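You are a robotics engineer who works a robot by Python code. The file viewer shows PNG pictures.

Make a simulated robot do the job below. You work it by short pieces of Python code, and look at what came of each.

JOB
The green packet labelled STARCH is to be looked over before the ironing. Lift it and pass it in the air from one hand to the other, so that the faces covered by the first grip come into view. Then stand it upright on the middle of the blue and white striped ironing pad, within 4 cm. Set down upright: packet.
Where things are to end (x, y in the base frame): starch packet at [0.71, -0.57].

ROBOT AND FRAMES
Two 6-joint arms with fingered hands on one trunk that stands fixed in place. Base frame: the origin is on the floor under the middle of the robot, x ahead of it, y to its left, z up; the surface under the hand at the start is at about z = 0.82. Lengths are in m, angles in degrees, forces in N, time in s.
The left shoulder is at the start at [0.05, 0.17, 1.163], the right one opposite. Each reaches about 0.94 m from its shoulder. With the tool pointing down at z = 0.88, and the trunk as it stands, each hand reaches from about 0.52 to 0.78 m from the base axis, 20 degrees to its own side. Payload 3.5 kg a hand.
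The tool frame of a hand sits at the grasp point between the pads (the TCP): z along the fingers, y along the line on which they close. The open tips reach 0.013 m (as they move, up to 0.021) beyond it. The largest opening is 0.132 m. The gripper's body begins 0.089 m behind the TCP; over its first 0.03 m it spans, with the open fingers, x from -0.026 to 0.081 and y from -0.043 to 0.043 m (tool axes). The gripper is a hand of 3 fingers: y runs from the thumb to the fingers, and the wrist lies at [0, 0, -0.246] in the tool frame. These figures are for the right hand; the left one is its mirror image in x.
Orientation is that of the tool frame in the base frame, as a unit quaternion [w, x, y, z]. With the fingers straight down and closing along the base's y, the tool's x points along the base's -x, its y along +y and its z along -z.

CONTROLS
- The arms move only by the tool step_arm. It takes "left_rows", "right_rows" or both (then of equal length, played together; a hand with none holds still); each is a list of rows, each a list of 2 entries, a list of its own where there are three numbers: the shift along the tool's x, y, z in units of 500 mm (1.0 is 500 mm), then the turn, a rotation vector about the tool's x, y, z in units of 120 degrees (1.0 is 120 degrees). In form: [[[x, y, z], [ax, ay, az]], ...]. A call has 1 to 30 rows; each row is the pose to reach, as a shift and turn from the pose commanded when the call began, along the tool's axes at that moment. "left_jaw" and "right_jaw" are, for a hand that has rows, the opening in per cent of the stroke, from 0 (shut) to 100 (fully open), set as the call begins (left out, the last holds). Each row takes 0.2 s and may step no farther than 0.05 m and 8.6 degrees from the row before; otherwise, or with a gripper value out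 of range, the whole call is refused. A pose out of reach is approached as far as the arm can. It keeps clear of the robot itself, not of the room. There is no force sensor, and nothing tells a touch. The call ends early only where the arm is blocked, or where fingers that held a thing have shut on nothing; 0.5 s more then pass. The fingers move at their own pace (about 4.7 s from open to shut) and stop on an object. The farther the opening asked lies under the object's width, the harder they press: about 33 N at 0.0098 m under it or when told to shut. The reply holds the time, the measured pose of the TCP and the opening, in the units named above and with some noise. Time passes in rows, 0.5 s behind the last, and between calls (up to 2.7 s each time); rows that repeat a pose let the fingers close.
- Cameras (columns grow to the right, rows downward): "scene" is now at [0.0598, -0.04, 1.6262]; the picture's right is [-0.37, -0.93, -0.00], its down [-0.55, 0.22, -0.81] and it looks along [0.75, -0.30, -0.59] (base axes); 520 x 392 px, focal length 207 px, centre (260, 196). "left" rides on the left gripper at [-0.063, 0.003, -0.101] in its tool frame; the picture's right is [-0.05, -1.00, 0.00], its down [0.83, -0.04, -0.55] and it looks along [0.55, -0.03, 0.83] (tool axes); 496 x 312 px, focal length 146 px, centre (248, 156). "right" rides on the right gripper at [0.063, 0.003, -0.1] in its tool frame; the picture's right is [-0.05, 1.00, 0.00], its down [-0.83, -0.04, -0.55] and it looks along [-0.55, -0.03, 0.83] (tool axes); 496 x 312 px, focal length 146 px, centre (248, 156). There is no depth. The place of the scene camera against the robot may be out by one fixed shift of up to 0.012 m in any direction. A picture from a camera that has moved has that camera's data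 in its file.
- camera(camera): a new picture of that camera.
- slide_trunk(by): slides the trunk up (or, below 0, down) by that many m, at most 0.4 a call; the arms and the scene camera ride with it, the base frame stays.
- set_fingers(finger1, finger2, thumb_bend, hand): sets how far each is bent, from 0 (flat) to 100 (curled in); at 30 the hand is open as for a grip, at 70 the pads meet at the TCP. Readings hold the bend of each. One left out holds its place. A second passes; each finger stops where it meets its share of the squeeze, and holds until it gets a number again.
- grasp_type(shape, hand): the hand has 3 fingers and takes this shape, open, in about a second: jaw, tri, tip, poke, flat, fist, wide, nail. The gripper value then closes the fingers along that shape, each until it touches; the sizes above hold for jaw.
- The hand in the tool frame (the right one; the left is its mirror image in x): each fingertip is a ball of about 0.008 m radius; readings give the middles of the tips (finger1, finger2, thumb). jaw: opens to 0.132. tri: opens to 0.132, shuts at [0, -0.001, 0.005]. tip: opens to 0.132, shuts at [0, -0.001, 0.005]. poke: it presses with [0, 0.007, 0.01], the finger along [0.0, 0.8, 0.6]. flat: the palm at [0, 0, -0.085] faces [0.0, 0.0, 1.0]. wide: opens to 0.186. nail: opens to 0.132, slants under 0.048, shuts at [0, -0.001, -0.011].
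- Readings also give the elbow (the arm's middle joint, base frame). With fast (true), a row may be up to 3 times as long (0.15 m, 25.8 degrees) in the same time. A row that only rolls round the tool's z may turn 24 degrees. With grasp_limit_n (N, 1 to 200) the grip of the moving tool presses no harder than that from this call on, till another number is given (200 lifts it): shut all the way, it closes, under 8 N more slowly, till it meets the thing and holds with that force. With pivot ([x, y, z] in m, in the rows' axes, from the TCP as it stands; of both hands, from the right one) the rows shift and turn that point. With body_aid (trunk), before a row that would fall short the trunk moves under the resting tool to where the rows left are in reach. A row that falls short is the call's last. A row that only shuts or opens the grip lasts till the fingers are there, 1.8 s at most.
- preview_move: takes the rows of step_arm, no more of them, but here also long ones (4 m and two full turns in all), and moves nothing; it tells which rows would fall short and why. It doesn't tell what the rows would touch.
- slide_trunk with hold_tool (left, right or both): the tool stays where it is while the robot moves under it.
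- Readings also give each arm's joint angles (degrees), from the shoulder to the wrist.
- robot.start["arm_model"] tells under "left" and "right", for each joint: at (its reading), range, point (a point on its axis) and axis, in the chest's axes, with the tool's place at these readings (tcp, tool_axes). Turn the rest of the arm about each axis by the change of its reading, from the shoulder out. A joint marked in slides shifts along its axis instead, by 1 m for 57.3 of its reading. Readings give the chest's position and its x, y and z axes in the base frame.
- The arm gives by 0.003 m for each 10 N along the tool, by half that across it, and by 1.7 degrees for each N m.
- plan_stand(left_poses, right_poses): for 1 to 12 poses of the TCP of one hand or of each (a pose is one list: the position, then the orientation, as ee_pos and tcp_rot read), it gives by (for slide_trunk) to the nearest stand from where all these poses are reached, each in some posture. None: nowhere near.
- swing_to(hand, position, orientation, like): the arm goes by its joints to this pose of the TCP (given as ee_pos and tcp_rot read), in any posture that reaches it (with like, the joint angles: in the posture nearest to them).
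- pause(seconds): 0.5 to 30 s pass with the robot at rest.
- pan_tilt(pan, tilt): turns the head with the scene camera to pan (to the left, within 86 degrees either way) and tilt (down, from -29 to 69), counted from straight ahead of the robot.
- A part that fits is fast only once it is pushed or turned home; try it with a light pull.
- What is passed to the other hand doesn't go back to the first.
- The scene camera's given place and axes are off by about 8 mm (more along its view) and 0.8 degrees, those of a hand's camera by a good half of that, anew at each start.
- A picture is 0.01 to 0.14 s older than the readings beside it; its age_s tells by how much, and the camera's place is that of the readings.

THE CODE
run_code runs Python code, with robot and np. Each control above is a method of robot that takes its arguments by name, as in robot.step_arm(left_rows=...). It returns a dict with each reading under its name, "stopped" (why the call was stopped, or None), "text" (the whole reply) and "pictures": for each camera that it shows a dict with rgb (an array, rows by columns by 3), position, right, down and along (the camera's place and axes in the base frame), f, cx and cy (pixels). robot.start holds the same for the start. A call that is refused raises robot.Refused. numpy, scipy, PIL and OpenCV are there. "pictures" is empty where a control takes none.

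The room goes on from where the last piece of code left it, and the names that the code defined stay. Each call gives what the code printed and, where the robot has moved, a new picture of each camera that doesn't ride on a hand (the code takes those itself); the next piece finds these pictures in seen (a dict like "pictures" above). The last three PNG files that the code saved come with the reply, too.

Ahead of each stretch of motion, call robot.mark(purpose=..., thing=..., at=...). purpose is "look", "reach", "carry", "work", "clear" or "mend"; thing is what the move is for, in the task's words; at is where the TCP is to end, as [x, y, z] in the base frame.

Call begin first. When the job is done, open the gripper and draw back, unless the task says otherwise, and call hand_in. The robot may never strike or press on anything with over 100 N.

Request:
begin()

```text
The code runs in /workdir/runs/start0.
time_s: 0.0
left_ee_pos: [0.6743, -0.0007, 1.1029]
left_tcp_rot: [-0.001, 0.0, 1.0, -0.001]
left_grip_width: 0.1318
left_shape: jaw
left_bend: [30.0, 30.0, 30.0]
left_fingertips: [[-0.0122, 0.0745, 0.0053], [0.012, 0.0752, 0.0052], [-0.0001, -0.0754, 0.0044]]
left_joint angles: [-15.3, 106.2, 0.0, 14.5, 0.0, -106.2, 105.2]
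left_elbow: [0.5801, 0.0222, 1.3229]
right_ee_pos: [0.4305, -0.5057, 1.1462]
right_tcp_rot: [0.001, 0.0, 1.0, 0.0]
right_grip_width: 0.1319
right_shape: jaw
right_bend: [30.0, 30.0, 30.0]
right_fingertips: [[0.0114, 0.0738, 0.0047], [-0.0117, 0.0737, 0.0055], [-0.0002, -0.0748, 0.0037]]
right_joint angles: [41.4, 114.5, 0.0, 7.8, 0.0, -114.4, -131.4]
right_elbow: [0.3626, -0.4459, 1.3512]
trunk travel left (down, up): [-0.648, 0.062]
chest position: [0.0009, -0.0011, 1.1617]
chest axes: [[1.0, -0.0002, -0.0009], [0.0002, 1.0, 0.0006], [0.0009, -0.0006, 1.0]]
head pan, tilt: [-21.6, 35.9]
at 0 s; pictures: scene
```

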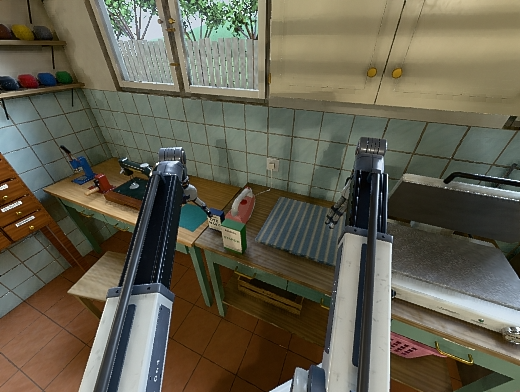

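```python
from PIL import Image
import json
print(robot.start.keys())
print(robot.start['text'])
print(json.dumps(robot.start['arm_model'],default=lambda o:o.tolist() if hasattr(o,'tolist') else str(o)))
def sv(p,name,box=None,s=3):
    im=Image.fromarray(np.asarray(p['rgb']).astype('uint8'))
    if box: im=im.crop(box)
    im=im.resize((int(im.width*s),int(im.height*s)),Image.LANCZOS); im.save(name)
P={}
for c in ['scene','left','right']:
    r=robot.camera(camera=c); P[c]=r['pictures'][c]
    print({k:v for k,v in P[c].items() if k!='rgb'})
    sv(P[c],c+'.png',s=3)
```

```text
dict_keys(['stopped', 'text', 'time_s', 'left_ee_pos', 'left_tcp_rot', 'left_grip_width', 'left_shape', 'left_bend', 'left_fingertips', 'left_joint angles', 'left_elbow', 'right_ee_pos', 'right_tcp_rot', 'right_grip_width', 'right_shape', 'right_bend', 'right_fingertips', 'right_joint angles', 'right_elbow', 'trunk travel left (down, up)', 'chest position', 'chest axes', 'head pan, tilt', 'pictures', 'arm_model'])
time_s: 0.0
left_ee_pos: [0.6743, -0.0007, 1.1029]
left_tcp_rot: [-0.001, 0.0, 1.0, -0.001]
left_grip_width: 0.1318
left_shape: jaw
left_bend: [30.0, 30.0, 30.0]
left_fingertips: [[-0.0122, 0.0745, 0.0053], [0.012, 0.0752, 0.0052], [-0.0001, -0.0754, 0.0044]]
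left_joint angles: [-15.3, 106.2, 0.0, 14.5, 0.0, -106.2, 105.2]
left_elbow: [0.5801, 0.0222, 1.3229]
right_ee_pos: [0.4305, -0.5057, 1.1462]
right_tcp_rot: [0.001, 0.0, 1.0, 0.0]
right_grip_width: 0.1319
right_shape: jaw
right_bend: [30.0, 30.0, 30.0]
right_fingertips: [[0.0114, 0.0738, 0.0047], [-0.0117, 0.0737, 0.0055], [-0.0002, -0.0748, 0.0037]]
right_joint angles: [41.4, 114.5, 0.0, 7.8, 0.0, -114.4, -131.4]
right_elbow: [0.3626, -0.4459, 1.3512]
trunk travel left (down, up): [-0.648, 0.062]
chest position: [0.0009, -0.0011, 1.1617]
chest axes: [[1.0, -0.0002, -0.0009], [0.0002, 1.0, 0.0006], [0.0009, -0.0006, 1.0]]
head pan, tilt: [-21.6, 35.9]
{"left": {"at": [-15.25, 106.2, 0.0, 14.47, 0.0, -106.2, 105.24], "range": [[-107.0, 107.0], [38.0, 138.0], [0.0, 0.0], [0.0, 16.0], [-164.0, 164.0], [-115.0, 115.0], [-172.0, 172.0]], "point": [[0.049, 0.1707, -0.1293], [0.0489, 0.1707, 0.0007], [0.3268, 0.095, 0.0847], [0.5792, 0.0262, 0.161], [0.5792, 0.0262, 0.161], [0.6719, 0.001, 0.189], [0.6719, 0.0009, 0.124]], "axis": [[-0.0009, 0.0006, 1.0], [-0.2631, -0.9648, 0.0004], [0.0, 0.0, 0.0], [0.9262, -0.2524, 0.28], [-0.9262, 0.2524, -0.28], [-0.2631, -0.9648, 0.0004], [-0.0009, 0.0006, 1.0]], "slides": [false, false, false, true, false, false, false], "tcp": [0.6721, 0.0008, -0.0574], "tool_axes": [[-1.0, 0.0002, -0.0009], [0.0002, 1.0, -0.0006], [0.0009, -0.0006, -1.0]]}, "right": {"at": [41.41, 114.46, 0.0, 7.83, 0.01, -114.45, -131.39], "range": [[-107.0, 107.0], [38.0, 138.0], [0.0, 0.0], [0.0, 16.0], [-164.0, 164.0], [-115.0, 115.0], [-172.0, 172.0]], "point": [[0.049, -0.1693, -0.1291], [0.0489, -0.1693, 0.0009], [0.2536, -0.3498, 0.1254], [0.3605, -0.4441, 0.1904], [0.3605, -0.4441, 0.1904], [0.4287, -0.5042, 0.2319], [0.4288, -0.5043, 0.1669]], "axis": [[0.0009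, -0.0006, -1.0], [-0.6614, -0.75, -0.0001], [0.0, 0.0, 0.0], [0.6823, -0.6018, 0.415], [0.6823, -0.6018, 0.415], [-0.6614, -0.75, -0.0003], [0.0011, -0.0007, -1.0]], "slides": [false, false, false, true, false, false, false], "tcp": [0.429, -0.5044, -0.0144], "tool_axes": [[-1.0, 0.0004, -0.0011], [0.0004, 1.0, -0.0007], [0.0011, -0.0007, -1.0]]}}
{'position': array([ 0.0598, -0.04  ,  1.6262]), 'right': array([-3.682e-01, -9.298e-01, -2.000e-04]), 'down': array([-0.5463,  0.2165, -0.8091]), 'along': array([ 0.7523, -0.2977, -0.5876]), 'f': 207.4, 'cx': 260.0, 'cy': 196.0, 'age_s': 0.095}
{'position': array([0.7378, 0.0016, 1.2047]), 'right': array([ 0.0526, -0.9986, -0.0011]), 'down': array([-0.8308, -0.0444,  0.5548]), 'along': array([-0.5541, -0.0283, -0.832 ]), 'f': 146.4, 'cx': 248.0, 'cy': 156.0, 'age_s': 0.09}
{'position': array([ 0.3678, -0.503 ,  1.2457]), 'right': array([5.140e-02, 9.987e-01, 2.000e-04]), 'down': array([ 0.8309, -0.0429,  0.5549]), 'along': array([ 0.5541, -0.0284, -0.8319]), 'f': 146.4, 'cx': 248.0, 'cy': 156.0, 'age_s': 0.097}
at 0 s; pictures: scene.png, left.png, right.png
```

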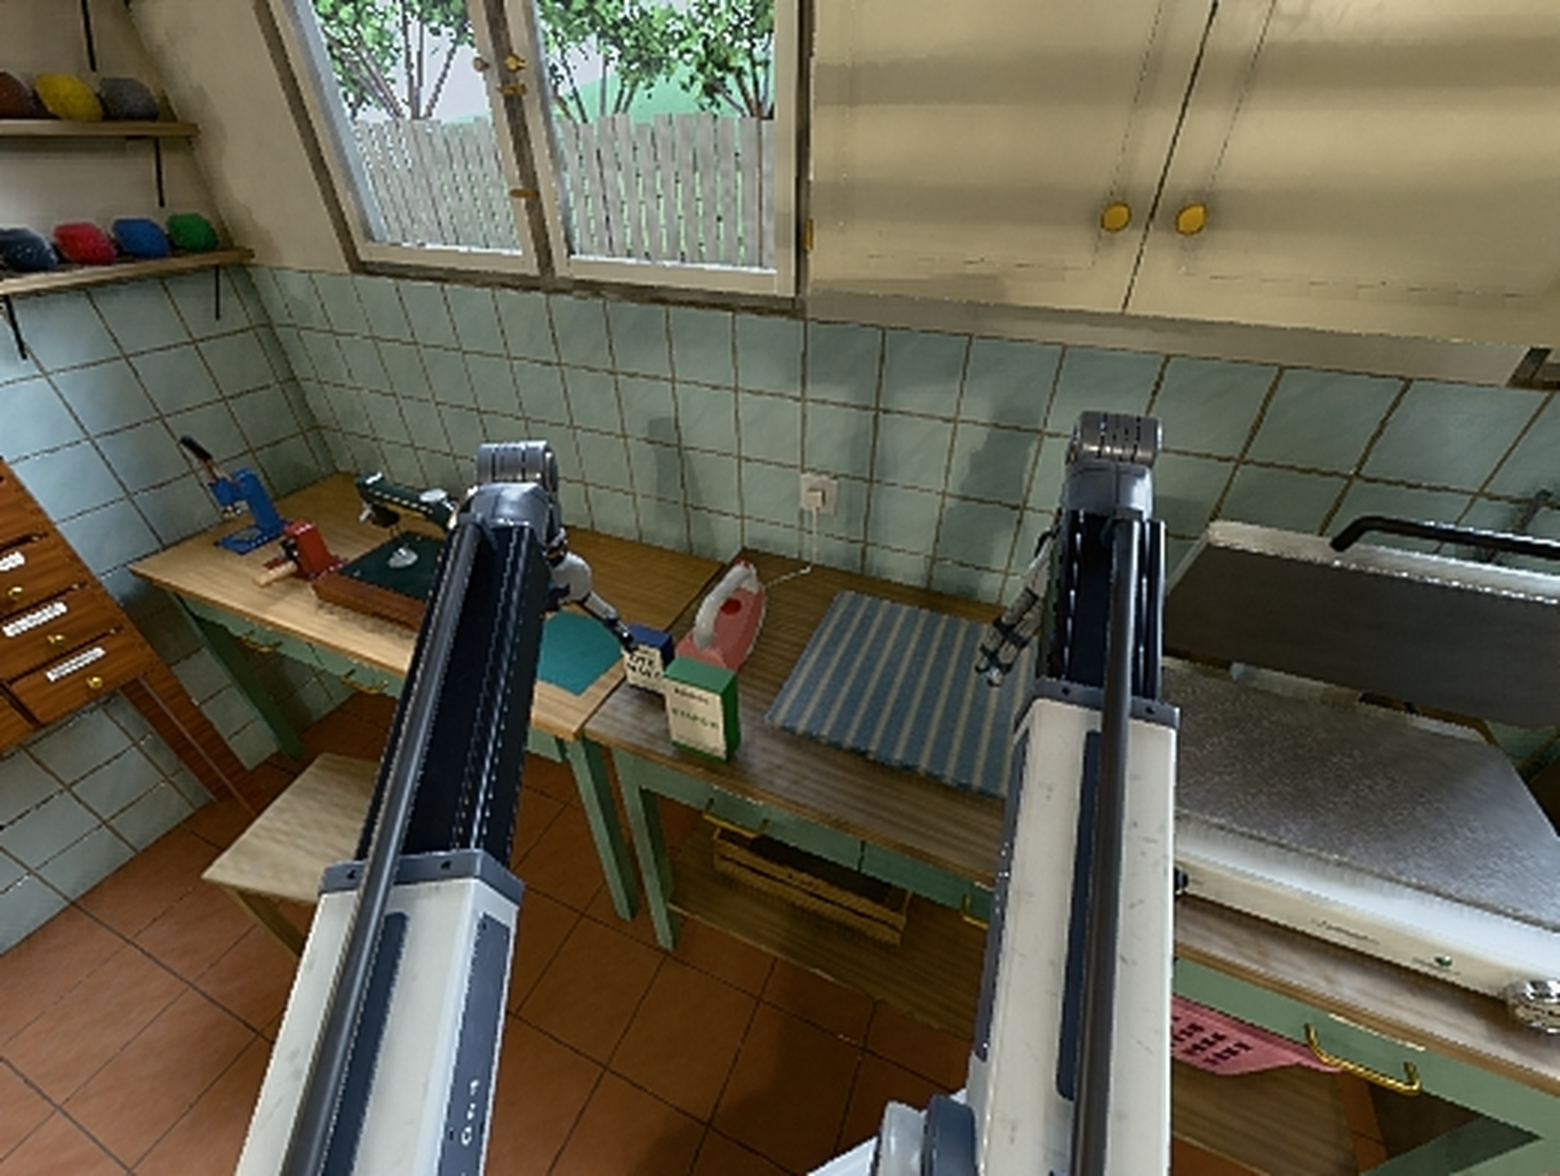

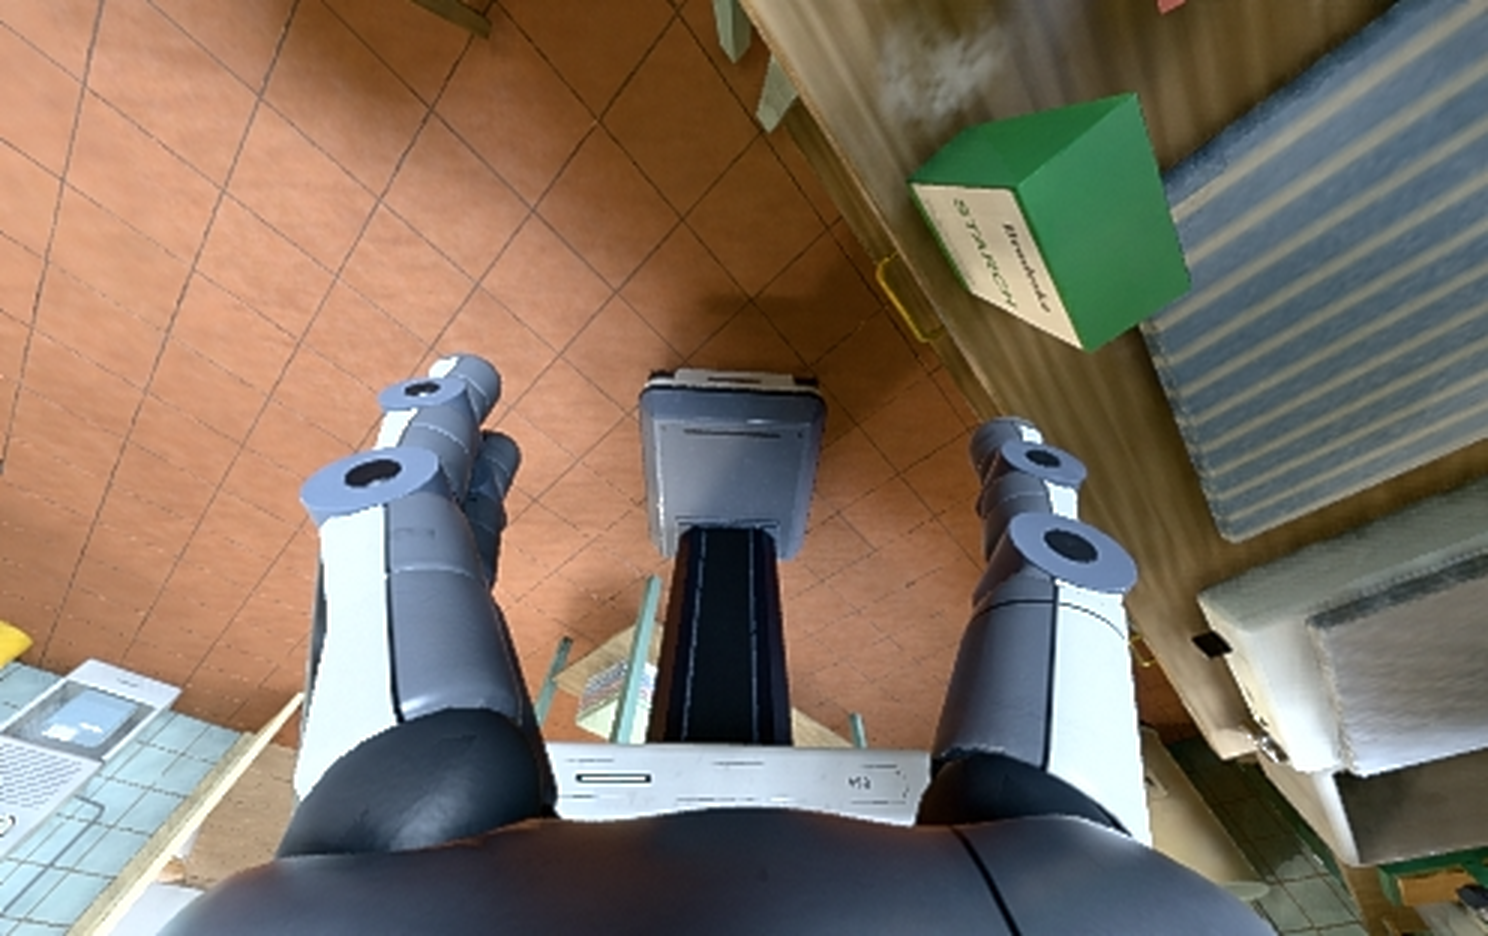

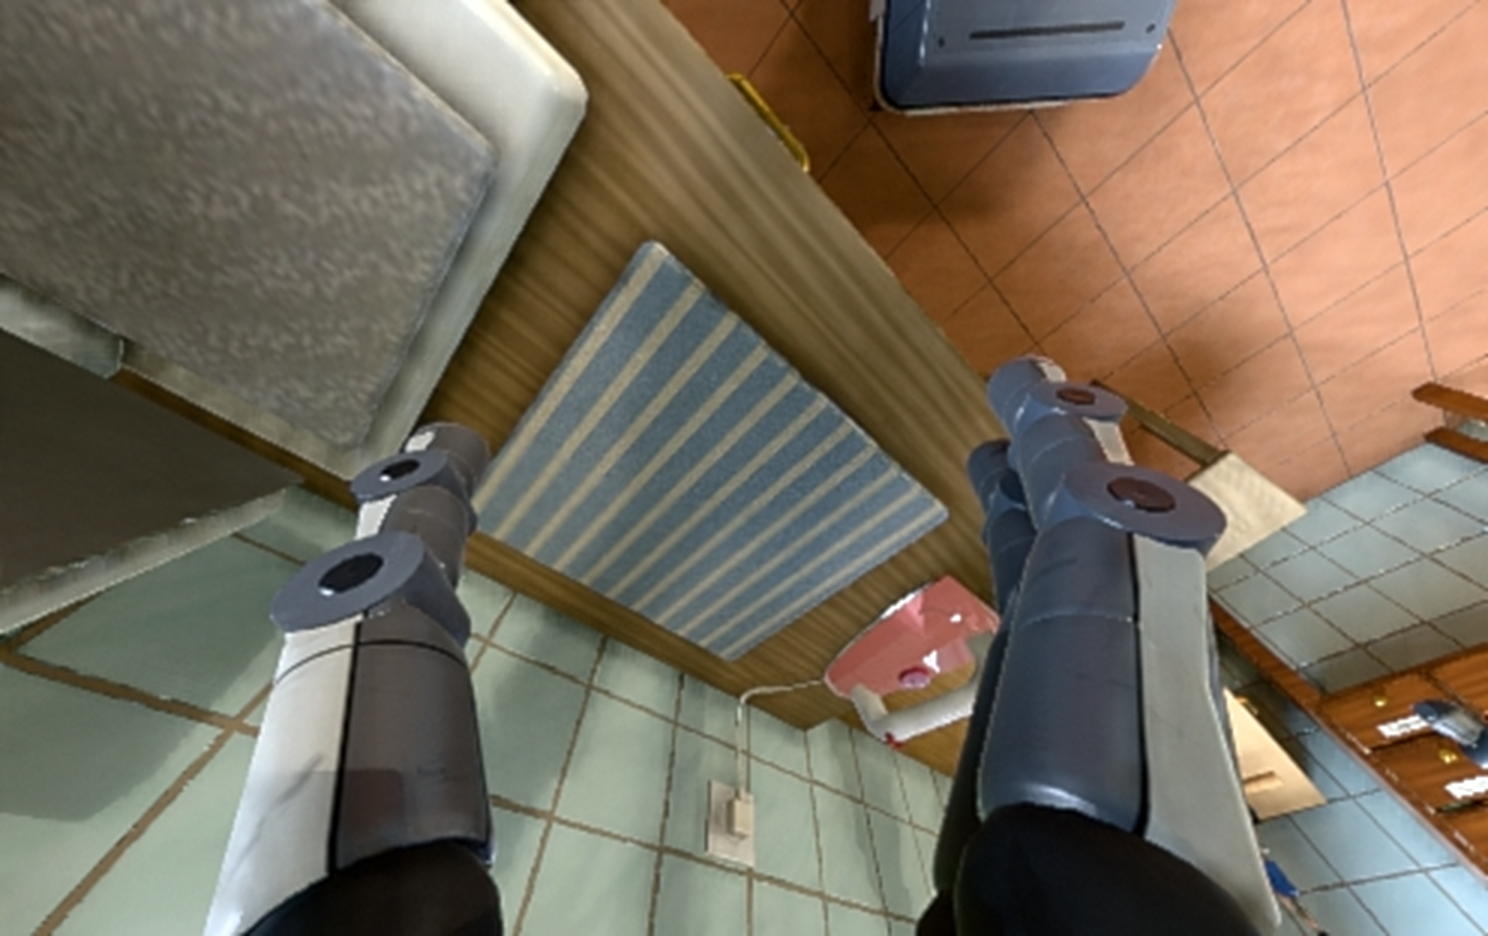

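```python
def avg(c,n=6):
    ps=[robot.camera(camera=c)['pictures'][c] for i in range(n)]
    p=dict(ps[-1]); p['rgb']=np.mean([q['rgb'] for q in ps],axis=0)
    for k in ['position','right','down','along']: p[k]=np.mean([q[k] for q in ps],axis=0)
    return p
for c in P: P[c]=avg(c)
sv(P['scene'],'scene.png',(195,175,275,265),12)
sv(P['left'],'left.png',(290,15,410,125),10)
```

```text
at 0 s; pictures: scene.png, left.png
```

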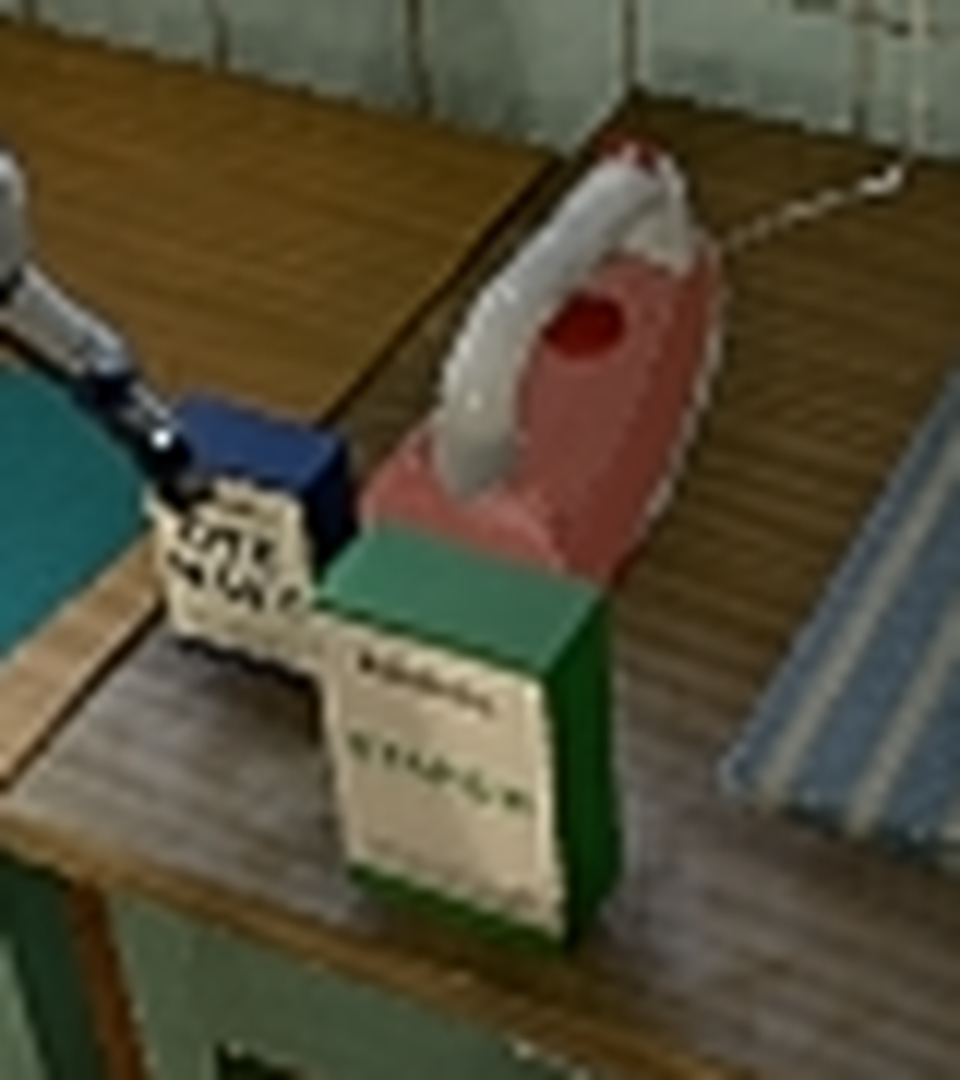

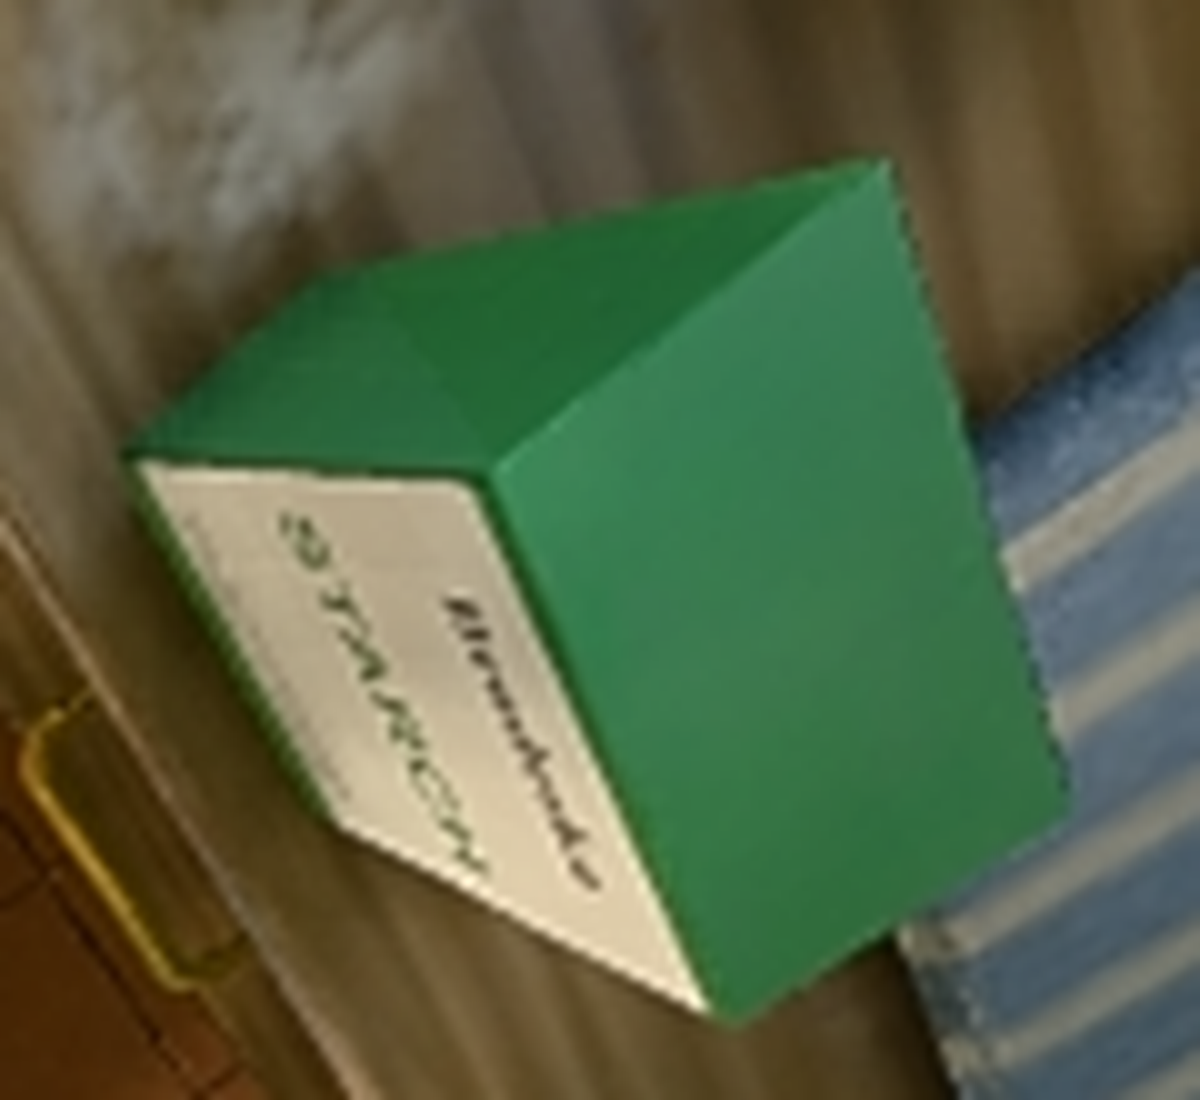

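```python
from scipy.optimize import least_squares
from scipy.spatial.transform import Rotation as Rot, Slerp
np.set_printoptions(precision=4,suppress=True,linewidth=160)
def proj(p,X):
    d=np.asarray(X)-p['position']; z=d@p['along']
    return np.stack([p['cx']+p['f']*(d@p['right'])/z,p['cy']+p['f']*(d@p['down'])/z],-1)
def ray(p,u,v):
    d=p['along']+p['right']*(u-p['cx'])/p['f']+p['down']*(v-p['cy'])/p['f']; return d/np.linalg.norm(d)
def onz(p,u,v,z):
    d=ray(p,u,v); return p['position']+d*(z-p['position'][2])/d[2]
def tri(obs):
    A=np.zeros((3,3));b=np.zeros(3)
    for p,u,v in obs:
        d=ray(p,u,v);M=np.eye(3)-np.outer(d,d);A+=M;b+=M@p['position']
    X=np.linalg.solve(A,b); return X,[proj(p,X)-[u,v] for p,u,v in obs]
# key: (back=+1, left=+1, top=1)
sc={(-1,1,1):(310,597),(-1,-1,1):(548,672),(1,-1,1):(607,590),(1,1,1):(378,522),(-1,1,0):(350,880),(-1,-1,0):(568,955),(1,-1,0):(620,880)}
lc={(-1,1,1):(493,472),(-1,-1,1):(730,1028),(1,-1,1):(1073,810),(1,1,1):(888,155),(-1,1,0):(120,455),(1,1,0):(325,275),(-1,-1,0):(325,825)}
sc={k:np.array(v)/12+[195,175] for k,v in sc.items()}; lc={k:np.array(v)/10+[290,15] for k,v in lc.items()}
for k in sc:
    if k in lc: print(k,tri([(P['scene'],*sc[k]),(P['left'],*lc[k])]))
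def corner(q,k):
    x,y,z,a,d,w,h=q[:7]; n=np.array([np.cos(a),np.sin(a),0]);t=np.array([-np.sin(a),np.cos(a),0])
    return np.array([x,y,z])+n*k[0]*d/2+t*k[1]*w/2+[0,0,h*k[2]]
def pert(p,e):
    R=Rot.from_rotvec(e[3:]).as_matrix(); q=dict(p); q['position']=p['position']+e[:3]
    for k in ['right','down','along']: q[k]=R@p[k]
    return q
def res(q):
    ps=pert(P['scene'],q[7:13]);pl=pert(P['left'],q[13:19]);r=[]
    for k in sc: r+=list((proj(ps,corner(q,k))-sc[k])/0.5)
    for k in lc: r+=list((proj(pl,corner(q,k))-lc[k])/0.5)
    r+=list(q[7:10]/0.007)+list(q[10:13]/np.radians(.5))+list(q[13:16]/0.003)+list(q[16:19]/np.radians(.3))+[(q[2]-0.82)/0.005]
    return r
s=least_squares(res,[0.65,-0.15,0.82,-0.6,0.05,0.09,0.15]+[0]*12); print(s.x,np.degrees(s.x[3]),s.cost)
print(np.sqrt(np.diag(np.linalg.inv(s.jac.T@s.jac))))
box=s.x[:7]
print('pad')
for uv in [(652,240),(948,513),(732,660),(455,520)]: print(onz(P['right'],uv[0]/3,uv[1]/3,0.83))
for uv in [(765,717),(843,590)]: print(onz(P['scene'],uv[0]/3,uv[1]/3,0.83))
print(tri([(P['scene'],765/3,717/3),(P['right'],948/3,513/3)]),tri([(P['scene'],843/3,590/3),(P['right'],732/3,660/3)]),tri([(P['left'],1228/3,541/3),(P['right'],652/3,240/3)]))
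print('dye',onz(P['scene'],195+175/12,175+645/12,.82),onz(P['scene'],195+320/12,175+685/12,.82))
print('iron',onz(P['right'],948/3,577/3,.84),onz(P['right'],825/3,675/3,.84))
print('edge',[onz(P['scene'],u/3,v/3,.82) for u,v in [(583,730),(990,878),(1560,1100),(742,548)]])
print('press',[onz(P['right'],u/3,v/3,.87) for u,v in [(585,95),(370,480)]])
```

```text
(-1, 1, 1) (array([ 0.7415, -0.12  ,  0.9831]), [array([-0.8512,  0.866 ]), array([ 4.7651, -1.2369])])
(-1, -1, 1) (array([ 0.6717, -0.1891,  0.982 ]), [array([-0.9904,  1.3124]), array([ 5.5742, -0.5548])])
(1, -1, 1) (array([ 0.7057, -0.2236,  0.9801]), [array([-0.6783,  1.1561]), array([ 5.7624, -1.0288])])
(1, 1, 1) (array([ 0.7751, -0.1548,  0.9802]), [array([-0.5915,  0.8255]), array([ 5.1912, -2.0518])])
(-1, 1, 0) (array([ 0.7411, -0.1188,  0.8283]), [array([-0.7854,  0.5766]), array([ 2.1959, -0.4129])])
(-1, -1, 0) (array([ 0.6697, -0.188 ,  0.8312]), [array([-0.8862,  0.8488]), array([ 2.5399, -0.347 ])])
[ 0.7226 -0.1712  0.8204 -0.8021  0.0485  0.0991  0.1562 -0.0032  0.0039 -0.0043  0.0007  0.0019  0.0008  0.0006 -0.0007  0.0007 -0.0031 -0.0025  0.0013] -45.9573526245439 7.700111871503869
[0.0032 0.0038 0.0042 0.0069 0.0008 0.0013 0.002  0.0062 0.0054 0.0057 0.0059 0.0057 0.0068 0.0029 0.0029 0.0027 0.0043 0.0031 0.0051]
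pad
[ 0.4094 -0.5829  0.83  ]
[ 0.7235 -0.2718  0.83  ]
[ 1.0139 -0.5555  0.83  ]
[ 0.7034 -0.8776  0.83  ]
[ 0.7428 -0.2829  0.83  ]
[ 1.022  -0.5677  0.83  ]
(array([ 0.7209, -0.2771,  0.8443]), [array([0.3909, 1.4471]), array([0.2027, 2.0537])]) (array([ 1.0001, -0.5555,  0.8433]), [array([-0.0819,  0.6131]), array([-0.264 ,  0.8927])]) (array([ 0.4103, -0.5845,  0.8223]), [array([-0.0978,  0.033 ]), array([-0.0521,  0.0687])])
dye [ 0.9113 -0.0823  0.82  ] [ 0.8627 -0.1376  0.82  ]
iron [ 0.8262 -0.2547  0.84  ] [ 1.0473 -0.4066  0.84  ]
edge [array([0.8368, 0.0081, 0.82  ]), array([ 0.3718, -0.4667,  0.82  ]), array([-0.0423, -0.8665,  0.82  ]), array([ 1.279 , -0.4236,  0.82  ])]
press [array([ 0.3187, -0.6049,  0.87  ]), array([ 0.6129, -0.9077,  0.87  ])]
at 0 s; pictures: none, as the robot has not moved
```

```python
def q2R(q): return Rot.from_quat([q[1],q[2],q[3],q[0]]).as_matrix()
def R2q(R):
    q=Rot.from_matrix(R).as_quat(); return [q[3],q[0],q[1],q[2]]
S=robot.start
def intool(p,pos,R):
    q=dict(p); q['position']=R.T@(p['position']-pos)
    for k in ['right','down','along']: q[k]=R.T@p[k]
    return q
def onx(p,u,v,x):
    d=ray(p,u,v); return p['position']+d*(x-p['position'][0])/d[0]
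pl=intool(P['left'],np.array(S['left_ee_pos']),q2R(S['left_tcp_rot']))
for x in [-0.021,-0.024,-0.027]:
    print('finger',x,onx(pl,372/3,473/3,x),onx(pl,421/3,388/3,x))
for x in [-0.010,-0.013,-0.016]:
    print('thumb',x,onx(pl,1070/3,545/3,x),onx(pl,1043/3,457/3,x))
print(proj(pl,np.array(S['left_fingertips']))*3)
sv(P['scene'],'scene.png',(310,165,370,240),14)
sv(P['scene'],'scene2.png',(165,165,225,230),14)
```

```text
finger -0.021 [-0.021   0.0592 -0.0444] [-0.021   0.071  -0.0123]
finger -0.024 [-0.024   0.0551 -0.0485] [-0.024   0.0661 -0.0186]
finger -0.027 [-0.027   0.0511 -0.0526] [-0.027   0.0612 -0.025 ]
thumb -0.01 [-0.01   -0.0606 -0.0422] [-0.01   -0.0737 -0.0107]
thumb -0.013 [-0.013  -0.0571 -0.0456] [-0.013  -0.0695 -0.0158]
thumb -0.016 [-0.016  -0.0536 -0.049 ] [-0.016  -0.0652 -0.0209]
[[ 460.4067  391.6925]
 [ 482.8739  468.2185]
 [1004.1658  458.535 ]]
at 0 s; pictures: scene.png, scene2.png
```

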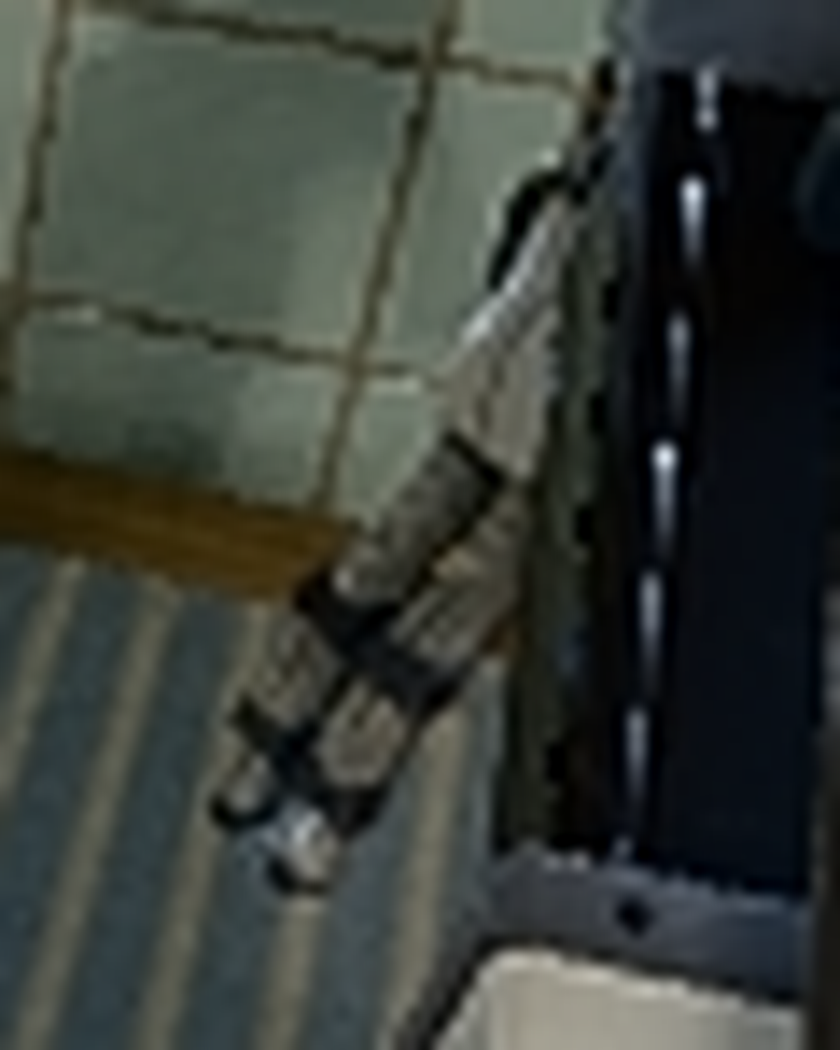

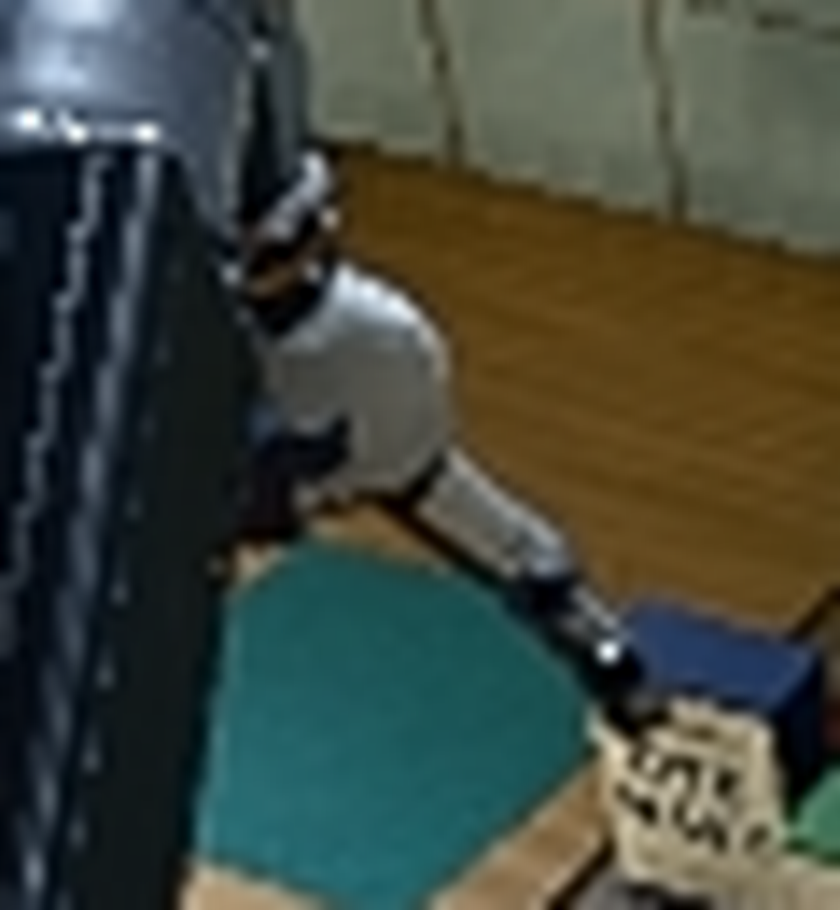

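```python
AM=S['arm_model']; last=S
def fk(h,q,st=None):
    st=st or last
    m=AM[h]; p=np.array(m['tcp']); R=np.array(m['tool_axes']).T
    for j in range(6,-1,-1):
        d=q[j]-m['at'][j]; ax=np.array(m['axis'][j]); o=np.array(m['point'][j])
        if np.linalg.norm(ax)<.5: continue
        if m['slides'][j]: p=p+ax*d/57.3
        else:
            Q=Rot.from_rotvec(ax/np.linalg.norm(ax)*np.radians(d)).as_matrix(); p=o+Q@(p-o); R=Q@R
    C=np.array(st['chest axes']).T
    return np.array(st['chest position'])+C@p, C@R
idx=[0,1,3,4,5,6]
def ik(h,p,R,q0):
    def f(x):
        q=np.zeros(7);q[idx]=x; a,B=fk(h,q); return np.r_[(a-p)*5,Rot.from_matrix(B@R.T).as_rotvec()]
    s=least_squares(f,np.array(q0)[idx],method='lm'); q=np.zeros(7);q[idx]=s.x; return q
def Rz(a): return Rot.from_euler('z',a,degrees=True).as_matrix()
def Ry(a): return Rot.from_euler('y',a,degrees=True).as_matrix()
D=np.diag([-1.,1,-1])
def ori(az,lean): return Rz(az)@Ry(-lean)@D   # lean from straight down, toward azimuth az
def ss(t): t=np.clip(t,0,1); return t*t*(3-2*t)
def bez(pts,t):
    pts=[np.array(p,float) for p in pts]
    while len(pts)>1: pts=[a*(1-t)+b*t for a,b in zip(pts,pts[1:])]
    return pts[0]
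cmd={h:(np.array(S[h+'_ee_pos']),q2R(S[h+'_tcp_rot'])) for h in ['left','right']}
def rows(h,poses):
    p0,R0=cmd[h]
    return [[list(map(float,R0.T@(p-p0)/0.5)),list(map(float,np.degrees(Rot.from_matrix(R0.T@R).as_rotvec())/120))] for p,R in poses]
def check(h,poses,q=None,start=None):
    q=last[h+'_joint angles'] if q is None else q; pp,RR=start or cmd[h]
    for p,R in poses:
        q=ik(h,p,R,q); print(p,np.round(q,1),round(np.linalg.norm(p-pp),3),round(np.degrees(Rot.from_matrix(RR.T@R).magnitude()),1)); pp,RR=p,R
    return q
az=np.degrees(box[3]); n=np.array([np.cos(box[3]),np.sin(box[3]),0]); tt=np.array([-n[1],n[0],0]); Z=np.array([0,0,1.])
G=box[:3]+Z*0.068-n*0.012; RG=ori(az,82)
pre=G-RG[:,2]*0.07
N=18
path1=[]
for i in range(1,N+1):
    t=ss(i/N)
    path1.append((bez([cmd['left'][0],[0.63,-0.02,1.02],pre-RG[:,2]*0.05+Z*0.02,pre],t),ori(az*(1-(1-t)**1.3),82*t)))
q=check('left',path1)
print(robot.preview_move(left_rows=rows('left',path1))['text'])
q=check('left',[(G,RG),(G+Z*.06,RG),(G+Z*.12+[-0.01,-0.05,0],RG)],q)
H=box[:3]+Z*(.12+0.125)+[-0.01,-0.05,0]; RH=ori(az+90,40)
print('right')
check('right',[(bez([cmd['right'][0],H-RH[:,2]*0.2,H],t),ori((az+90)*min(1,t*1.3),40*min(1,t*1.3))) for t in np.linspace(.2,1,5)]+[(np.array([0.70,-0.57,0.955]),ori(a,40)) for a in [20,10,0,-10]])
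```

```text
[ 0.6731 -0.0012  1.1007] [ -15.4  106.     0.    14.3   -0.2 -105.3  104.8] 0.003 1.0
[ 0.6699 -0.0028  1.0943] [ -15.8  105.7    0.    13.5   -0.7 -103.   103.6] 0.007 2.6
[ 0.6652 -0.0056  1.0843] [-16.4 105.2   0.   12.4  -1.3 -99.3 101.7] 0.011 4.0
[ 0.6597 -0.0097  1.0711] [-17.  104.3   0.   10.9  -1.7 -94.1  99.4] 0.015 5.2
[ 0.6541 -0.0153  1.0552] [-17.7 102.9   0.    9.2  -1.8 -87.6  96.6] 0.018 6.2
[ 0.6489 -0.0223  1.0374] [-18.2 101.    0.    7.4  -1.3 -79.7  93.4] 0.02 7.0
[ 0.6447 -0.0307  1.0183] [-18.5  98.2   0.    5.7   0.2 -70.7  89.5] 0.021 7.5
[ 0.6419 -0.0403  0.9987] [-18.5  94.7   0.    4.1   3.  -60.6  84.6] 0.022 7.9
[ 0.6407 -0.0506  0.9795] [-18.1  90.4   0.    2.9   7.9 -50.   78. ] 0.022 8.0
[ 0.6411 -0.0613  0.9615] [-17.4  85.6   0.    2.1  16.1 -39.7  68.1] 0.021 7.9
[ 0.643  -0.0718  0.9453] [-16.5  80.6   0.    1.9  29.7 -31.   53. ] 0.019 7.6
[ 0.6462 -0.0818  0.9314] [-15.6  76.    0.    2.1  50.1 -25.7  31.5] 0.017 7.1
[ 0.6502 -0.0907  0.9201] [-14.7  72.    0.    2.7  72.9 -24.8   7.8] 0.015 6.4
[ 0.6547 -0.0984  0.9114] [-14.1  68.8   0.    3.4  91.  -27.1 -10.9] 0.012 5.5
[ 0.659  -0.1045  0.9052] [-13.7  66.4   0.    4.2 102.7 -30.5 -22.9] 0.01 4.5
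[ 0.6627 -0.1091  0.9011] [-13.5  64.7   0.    4.8 109.8 -33.5 -30. ] 0.007 3.4
[ 0.6652 -0.1118  0.8988] [-13.4  63.7   0.    5.2 113.8 -35.4 -33.9] 0.004 2.1
[ 0.6661 -0.1128  0.8981] [-13.5  63.4   0.    5.4 115.2 -36.  -35.2] 0.002 0.7
every row is in reach
left fingertips at the last pose, as now bent (base frame): [[0.723, -0.065, 0.91], [0.721, -0.062, 0.887], [0.614, -0.167, 0.898]]
[ 0.7143 -0.1626  0.8884] [-17.6  65.2   0.    8.7 116.9 -31.9 -35.2] 0.272 92.0
[ 0.7143 -0.1626  0.9484] [-17.6  70.9   0.    7.4 108.1 -29.7 -24.9] 0.06 0.0
[ 0.7043 -0.2126  1.0084] [-23.1  77.2   0.    6.9  99.8 -23.  -14. ] 0.079 0.0
right
[ 0.5025 -0.4319  1.1661] [  33.4  116.6    0.     7.4    7.8 -109.1 -131.9] 0.105 15.4
[ 0.5667 -0.3665  1.168 ] [  27.8  115.5    0.     7.3   16.3 -101.6 -135.5] 0.092 15.5
[ 0.6231 -0.3097  1.1518] [  24.3  111.3    0.     7.5   26.3  -93.4 -142.9] 0.082 15.5
[ 0.6718 -0.2612  1.1176] [  21.6  104.7    0.     8.3   35.9  -86.5 -152. ] 0.077 13.1
[ 0.7126 -0.2212  1.0654] [  16.3   99.1    0.     9.1   34.7  -78.9 -151. ] 0.077 0.0
[ 0.7   -0.57   0.955] [  42.1   88.4    0.    14.7   36.9  -71.2 -159. ] 0.366 24.0
[ 0.7   -0.57   0.955] [  40.8   88.4    0.    13.4   33.5  -64.7 -149. ] 0.0 10.0
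[ 0.7   -0.57   0.955] [  39.1   88.3    0.    12.3   28.4  -58.6 -137.6] 0.0 10.0
[ 0.7   -0.57   0.955] [  37.    88.3    0.    11.4   21.3  -53.4 -124.4] 0.0 10.0
at 0 s; pictures: scene
```

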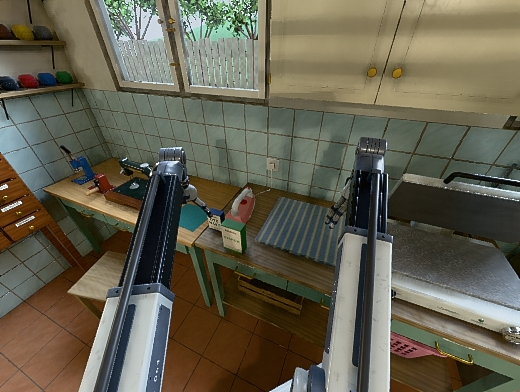

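```python
def go(**kw):
    global last
    a={k:v for k,v in kw.items() if k not in('left','right')}
    for h in ['left','right']:
        if h in kw: a[h+'_rows']=rows(h,kw[h])
    last=robot.step_arm(**a)
    for h in ['left','right']:
        if h in kw:
            cmd[h]=kw[h][-1]
            print(h,'err',np.array(last[h+'_ee_pos'])-cmd[h][0],np.degrees(Rot.from_matrix(q2R(last[h+'_tcp_rot'])@cmd[h][1].T).as_rotvec()))
    print(last['stopped']); print(last['text']); return last
from PIL import ImageDraw
import itertools
def boxpts(q): return {k:corner(q,k) for k in itertools.product([-1,1],[-1,1],[0,1])}
def over(p,name,pts,crop=None,s=3):
    im=Image.fromarray(np.asarray(p['rgb']).astype('uint8')); o=np.zeros(2)
    if crop: im=im.crop(crop); o=np.array(crop[:2])
    im=im.resize((int(im.width*s),int(im.height*s)),Image.LANCZOS); d=ImageDraw.Draw(im)
    for a,b in itertools.combinations(pts,2):
        if sum(x!=y for x,y in zip(a,b))==1:
            X=np.linspace(pts[a],pts[b],30); X=X[(X-p['position'])@p['along']>0.01]
            for u,v in (proj(p,X)-o)*s: d.ellipse([u-1,v-1,u+1,v+1],fill=(255,0,255))
    im.save(name)
robot.mark(purpose='reach',thing='starch packet',at=list(map(float,G)))
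go(left=path1)
L1=avg('left',3); over(L1,'left.png',boxpts(box))
```

```text
left err [ 0.0003 -0.0002  0.0024] [ 0.3718 -0.0492 -0.0656]
None
time_s: 4.8
left_ee_pos: [0.6664, -0.113, 0.9005]
left_tcp_rot: [0.603, 0.297, 0.695, -0.254]
left_grip_width: 0.1318
left_shape: jaw
left_bend: [30.0, 30.0, 30.0]
left_fingertips: [[-0.0122, 0.0745, 0.0053], [0.012, 0.0752, 0.0052], [-0.0001, -0.0754, 0.0044]]
left_joint angles: [-13.4, 63.6, 0.0, 5.3, 114.5, -36.0, -34.8]
left_elbow: [0.41, 0.0837, 0.9838]
right_ee_pos: [0.4309, -0.5055, 1.1463]
right_tcp_rot: [0.0, 0.0, 1.0, 0.0]
right_grip_width: 0.1319
right_shape: jaw
right_bend: [30.0, 30.0, 30.0]
right_fingertips: [[0.0114, 0.0738, 0.0047], [-0.0117, 0.0737, 0.0055], [-0.0002, -0.0748, 0.0037]]
right_joint angles: [41.4, 114.4, 0.0, 7.9, 0.0, -114.5, -131.3]
right_elbow: [0.3626, -0.4459, 1.3512]
left joints allow a turn about the tool's z of: [130.0, -200.0]
trunk travel left (down, up): [-0.648, 0.062]
chest position: [0.0007, -0.0011, 1.1617]
chest axes: [[1.0, 0.0, -0.0008], [0.0, 1.0, 0.0006], [0.0008, -0.0006, 1.0]]
head pan, tilt: [-21.6, 35.9]
at 5 s; pictures: scene, left.png
```

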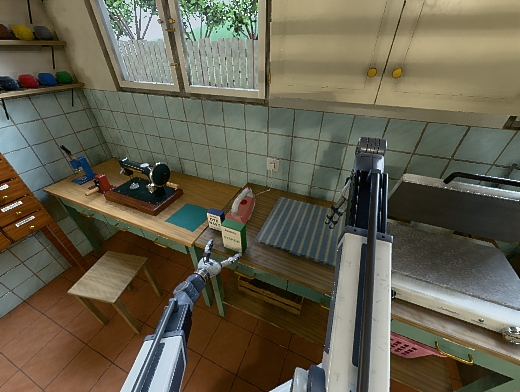

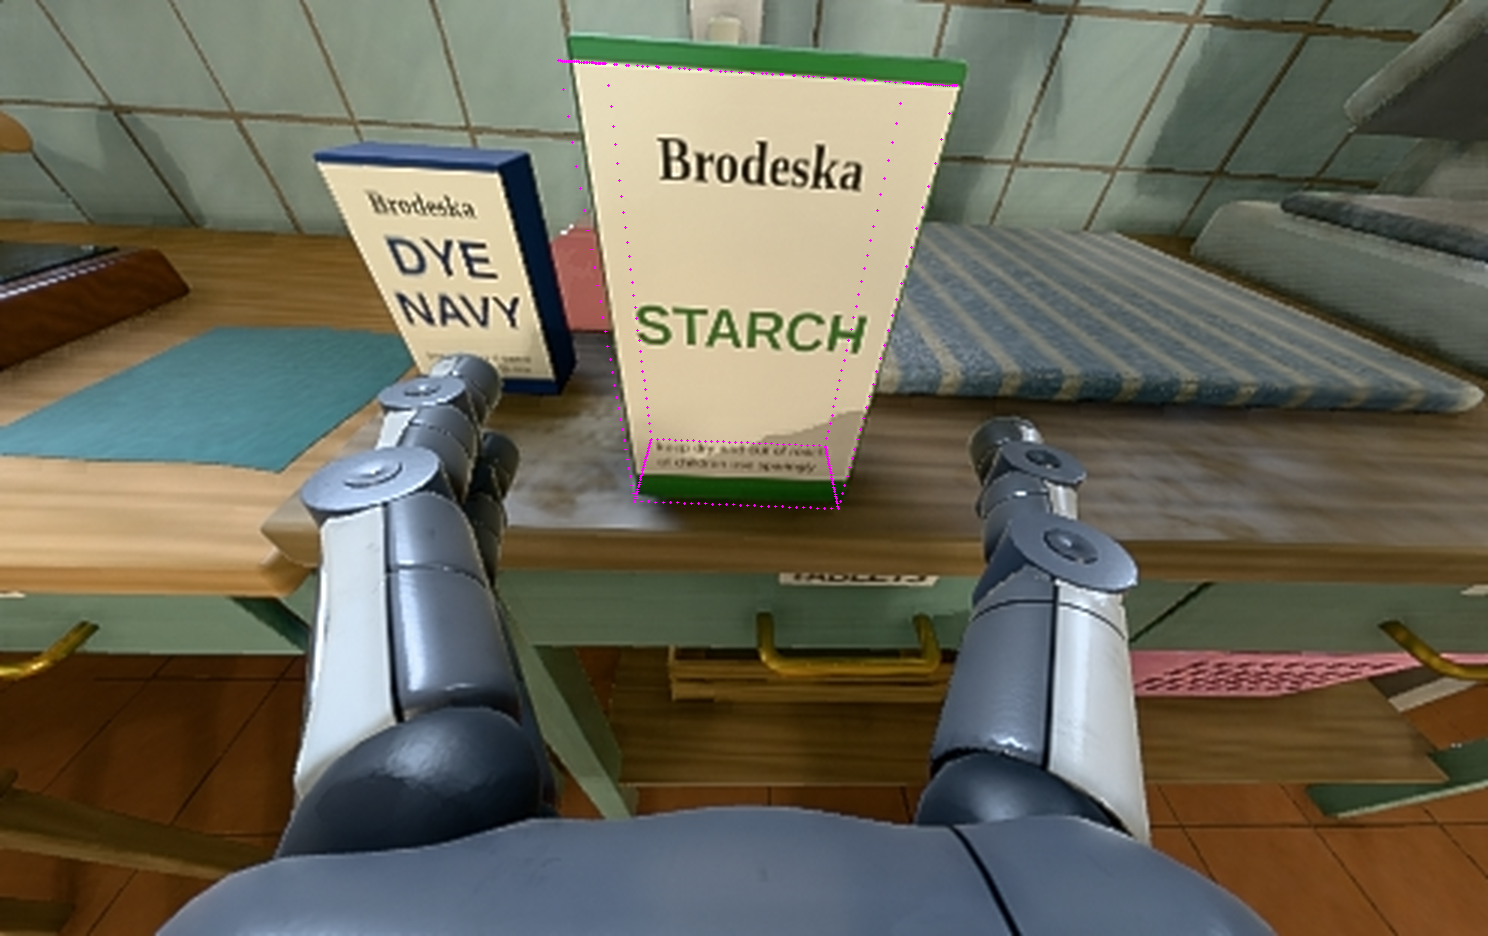

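```python
lc1={(-1,1,1):(567,36),(-1,-1,1):(967,63),(-1,1,0):(638,498),(-1,-1,0):(841,504)}
lc1={k:np.array(v)/3 for k,v in lc1.items()}
def pertc(p,e):
    M=np.array([p['right'],p['down'],p['along']]).T
    return pert(p,np.r_[M@e[:3],M@e[3:]])
def res(q):
    ps=pertc(P['scene'],q[7:13]);pl=pertc(P['left'],q[13:19]);p1=pertc(L1,q[13:19]);r=[]
    for k in sc: r+=list((proj(ps,corner(q,k))-sc[k])/0.5)
    for k in lc: r+=list((proj(pl,corner(q,k))-lc[k])/0.5)
    for k in lc1: r+=list((proj(p1,corner(q,k))-lc1[k])/0.5)
    r+=list(q[7:10]/0.007)+list(q[10:13]/np.radians(.5))+list(q[13:16]/0.003)+list(q[16:19]/np.radians(.3))+[(q[2]-0.82)/0.004]
    return r
s=least_squares(res,list(box)+[0]*12); print(s.x,np.degrees(s.x[3]),s.cost); print(np.round(s.fun,1))
print(np.sqrt(np.diag(np.linalg.inv(s.jac.T@s.jac))))
print((s.x[:3]-box[:3])@n,(s.x[:3]-box[:3])@tt)
```

```text
[ 0.719  -0.1716  0.82   -0.8013  0.0486  0.0987  0.1587 -0.0018  0.0047 -0.0033 -0.0046  0.0003 -0.0006  0.0005  0.0048 -0.0013  0.0025  0.0029 -0.0008] -45.912325668846755 11.661937020245905
[-0.2  0.1 -0.6  1.   0.1  0.1  0.1 -1.   0.4  0.  -0.2  1.2  0.5 -1.2 -0.3  0.1  0.9 -0.8  0.5  0.7  0.1  0.5  0.2  0.8  0.3  0.6 -1.4 -2.4 -0.9  0.1  0.4
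  0.4  0.3 -0.9  0.3  0.1 -0.3  0.7 -0.5 -0.5  0.  -0.1  0.2  1.6 -0.4  0.5  0.6 -0.2 -0. ]
[0.001  0.0025 0.0015 0.0051 0.0005 0.0007 0.0013 0.0053 0.0051 0.0062 0.0053 0.0057 0.0068 0.0023 0.0009 0.0018 0.0029 0.003  0.003 ]
-0.002274948878934756 -0.0028085081313489937
at 5 s; pictures: none, as the robot has not moved
```

```python
box=s.x[:7].copy(); eS=s.x[7:13].copy(); eL=s.x[13:19].copy()
G=box[:3]+Z*0.067-n*0.011
def line(h,p,R=None,N=6):
    p0,R0=cmd[h]; R=R0 if R is None else R; sl=Slerp([0,1],Rot.from_matrix([R0,R]))
    return [(p0+(p-p0)*ss(i/N),sl(ss(i/N)).as_matrix()) for i in range(1,N+1)]
robot.mark(purpose='reach',thing='starch packet',at=list(map(float,G)))
go(left=line('left',G,RG,6))
go(left=[cmd['left']],left_jaw=0,grasp_limit_n=25)
L2=avg('left',2); over(pertc(L2,eL),'left.png',boxpts(box))
S2=avg('scene',3); over(pertc(S2,eS),'scene.png',boxpts(box),(190,200,270,290),10)
```

```text
left err [-0.0001  0.0017  0.0009] [ 0.292  -0.0154 -0.1348]
None
time_s: 6.4
left_ee_pos: [0.7113, -0.162, 0.8879]
left_tcp_rot: [0.603, 0.297, 0.695, -0.255]
left_grip_width: 0.1318
left_shape: jaw
left_bend: [30.0, 30.0, 30.0]
left_fingertips: [[-0.0122, 0.0745, 0.0053], [0.012, 0.0752, 0.0052], [-0.0001, -0.0754, 0.0044]]
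left_joint angles: [-17.6, 65.1, 0.0, 8.5, 116.8, -31.8, -35.4]
left_elbow: [0.455, 0.0426, 0.9655]
right_ee_pos: [0.431, -0.5056, 1.1462]
right_tcp_rot: [0.0, 0.0, 1.0, 0.0]
right_grip_width: 0.1319
right_shape: jaw
right_bend: [30.0, 30.0, 30.0]
right_fingertips: [[0.0114, 0.0738, 0.0047], [-0.0117, 0.0737, 0.0055], [-0.0002, -0.0748, 0.0037]]
right_joint angles: [41.4, 114.4, 0.0, 7.9, 0.0, -114.5, -131.3]
right_elbow: [0.3626, -0.4459, 1.3512]
left joints allow a turn about the tool's z of: [130.0, -210.0]
trunk travel left (down, up): [-0.648, 0.062]
chest position: [0.0008, -0.0012, 1.1617]
chest axes: [[1.0, 0.0, -0.0008], [0.0, 1.0, 0.0007], [0.0008, -0.0007, 1.0]]
head pan, tilt: [-21.6, 35.9]
left err [-0.0002  0.0017  0.0009] [ 0.292  -0.0154 -0.1348]
None
time_s: 8.8
left_ee_pos: [0.7112, -0.162, 0.8879]
left_tcp_rot: [0.603, 0.297, 0.695, -0.255]
left_grip_width: 0.094
left_shape: jaw
left_bend: [42.0, 42.0, 42.0]
left_fingertips: [[-0.0123, 0.055, 0.0056], [0.0121, 0.0556, 0.0064], [0.0, -0.0551, 0.0052]]
left_joint angles: [-17.6, 65.1, 0.0, 8.5, 116.9, -31.8, -35.4]
left_elbow: [0.455, 0.0426, 0.9655]
right_ee_pos: [0.431, -0.5056, 1.1462]
right_tcp_rot: [0.0, 0.0, 1.0, 0.0]
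right_grip_width: 0.1319
right_shape: jaw
right_bend: [30.0, 30.0, 30.0]
right_fingertips: [[0.0114, 0.0738, 0.0047], [-0.0117, 0.0737, 0.0055], [-0.0002, -0.0748, 0.0037]]
right_joint angles: [41.4, 114.4, 0.0, 7.9, 0.0, -114.5, -131.3]
right_elbow: [0.3626, -0.4459, 1.3512]
left joints allow a turn about the tool's z of: [130.0, -210.0]
trunk travel left (down, up): [-0.648, 0.062]
chest position: [0.0008, -0.0012, 1.1617]
chest axes: [[1.0, 0.0, -0.0009], [0.0, 1.0, 0.0007], [0.0009, -0.0007, 1.0]]
head pan, tilt: [-21.6, 35.9]
at 9 s; pictures: scene, left.png, scene.png
```

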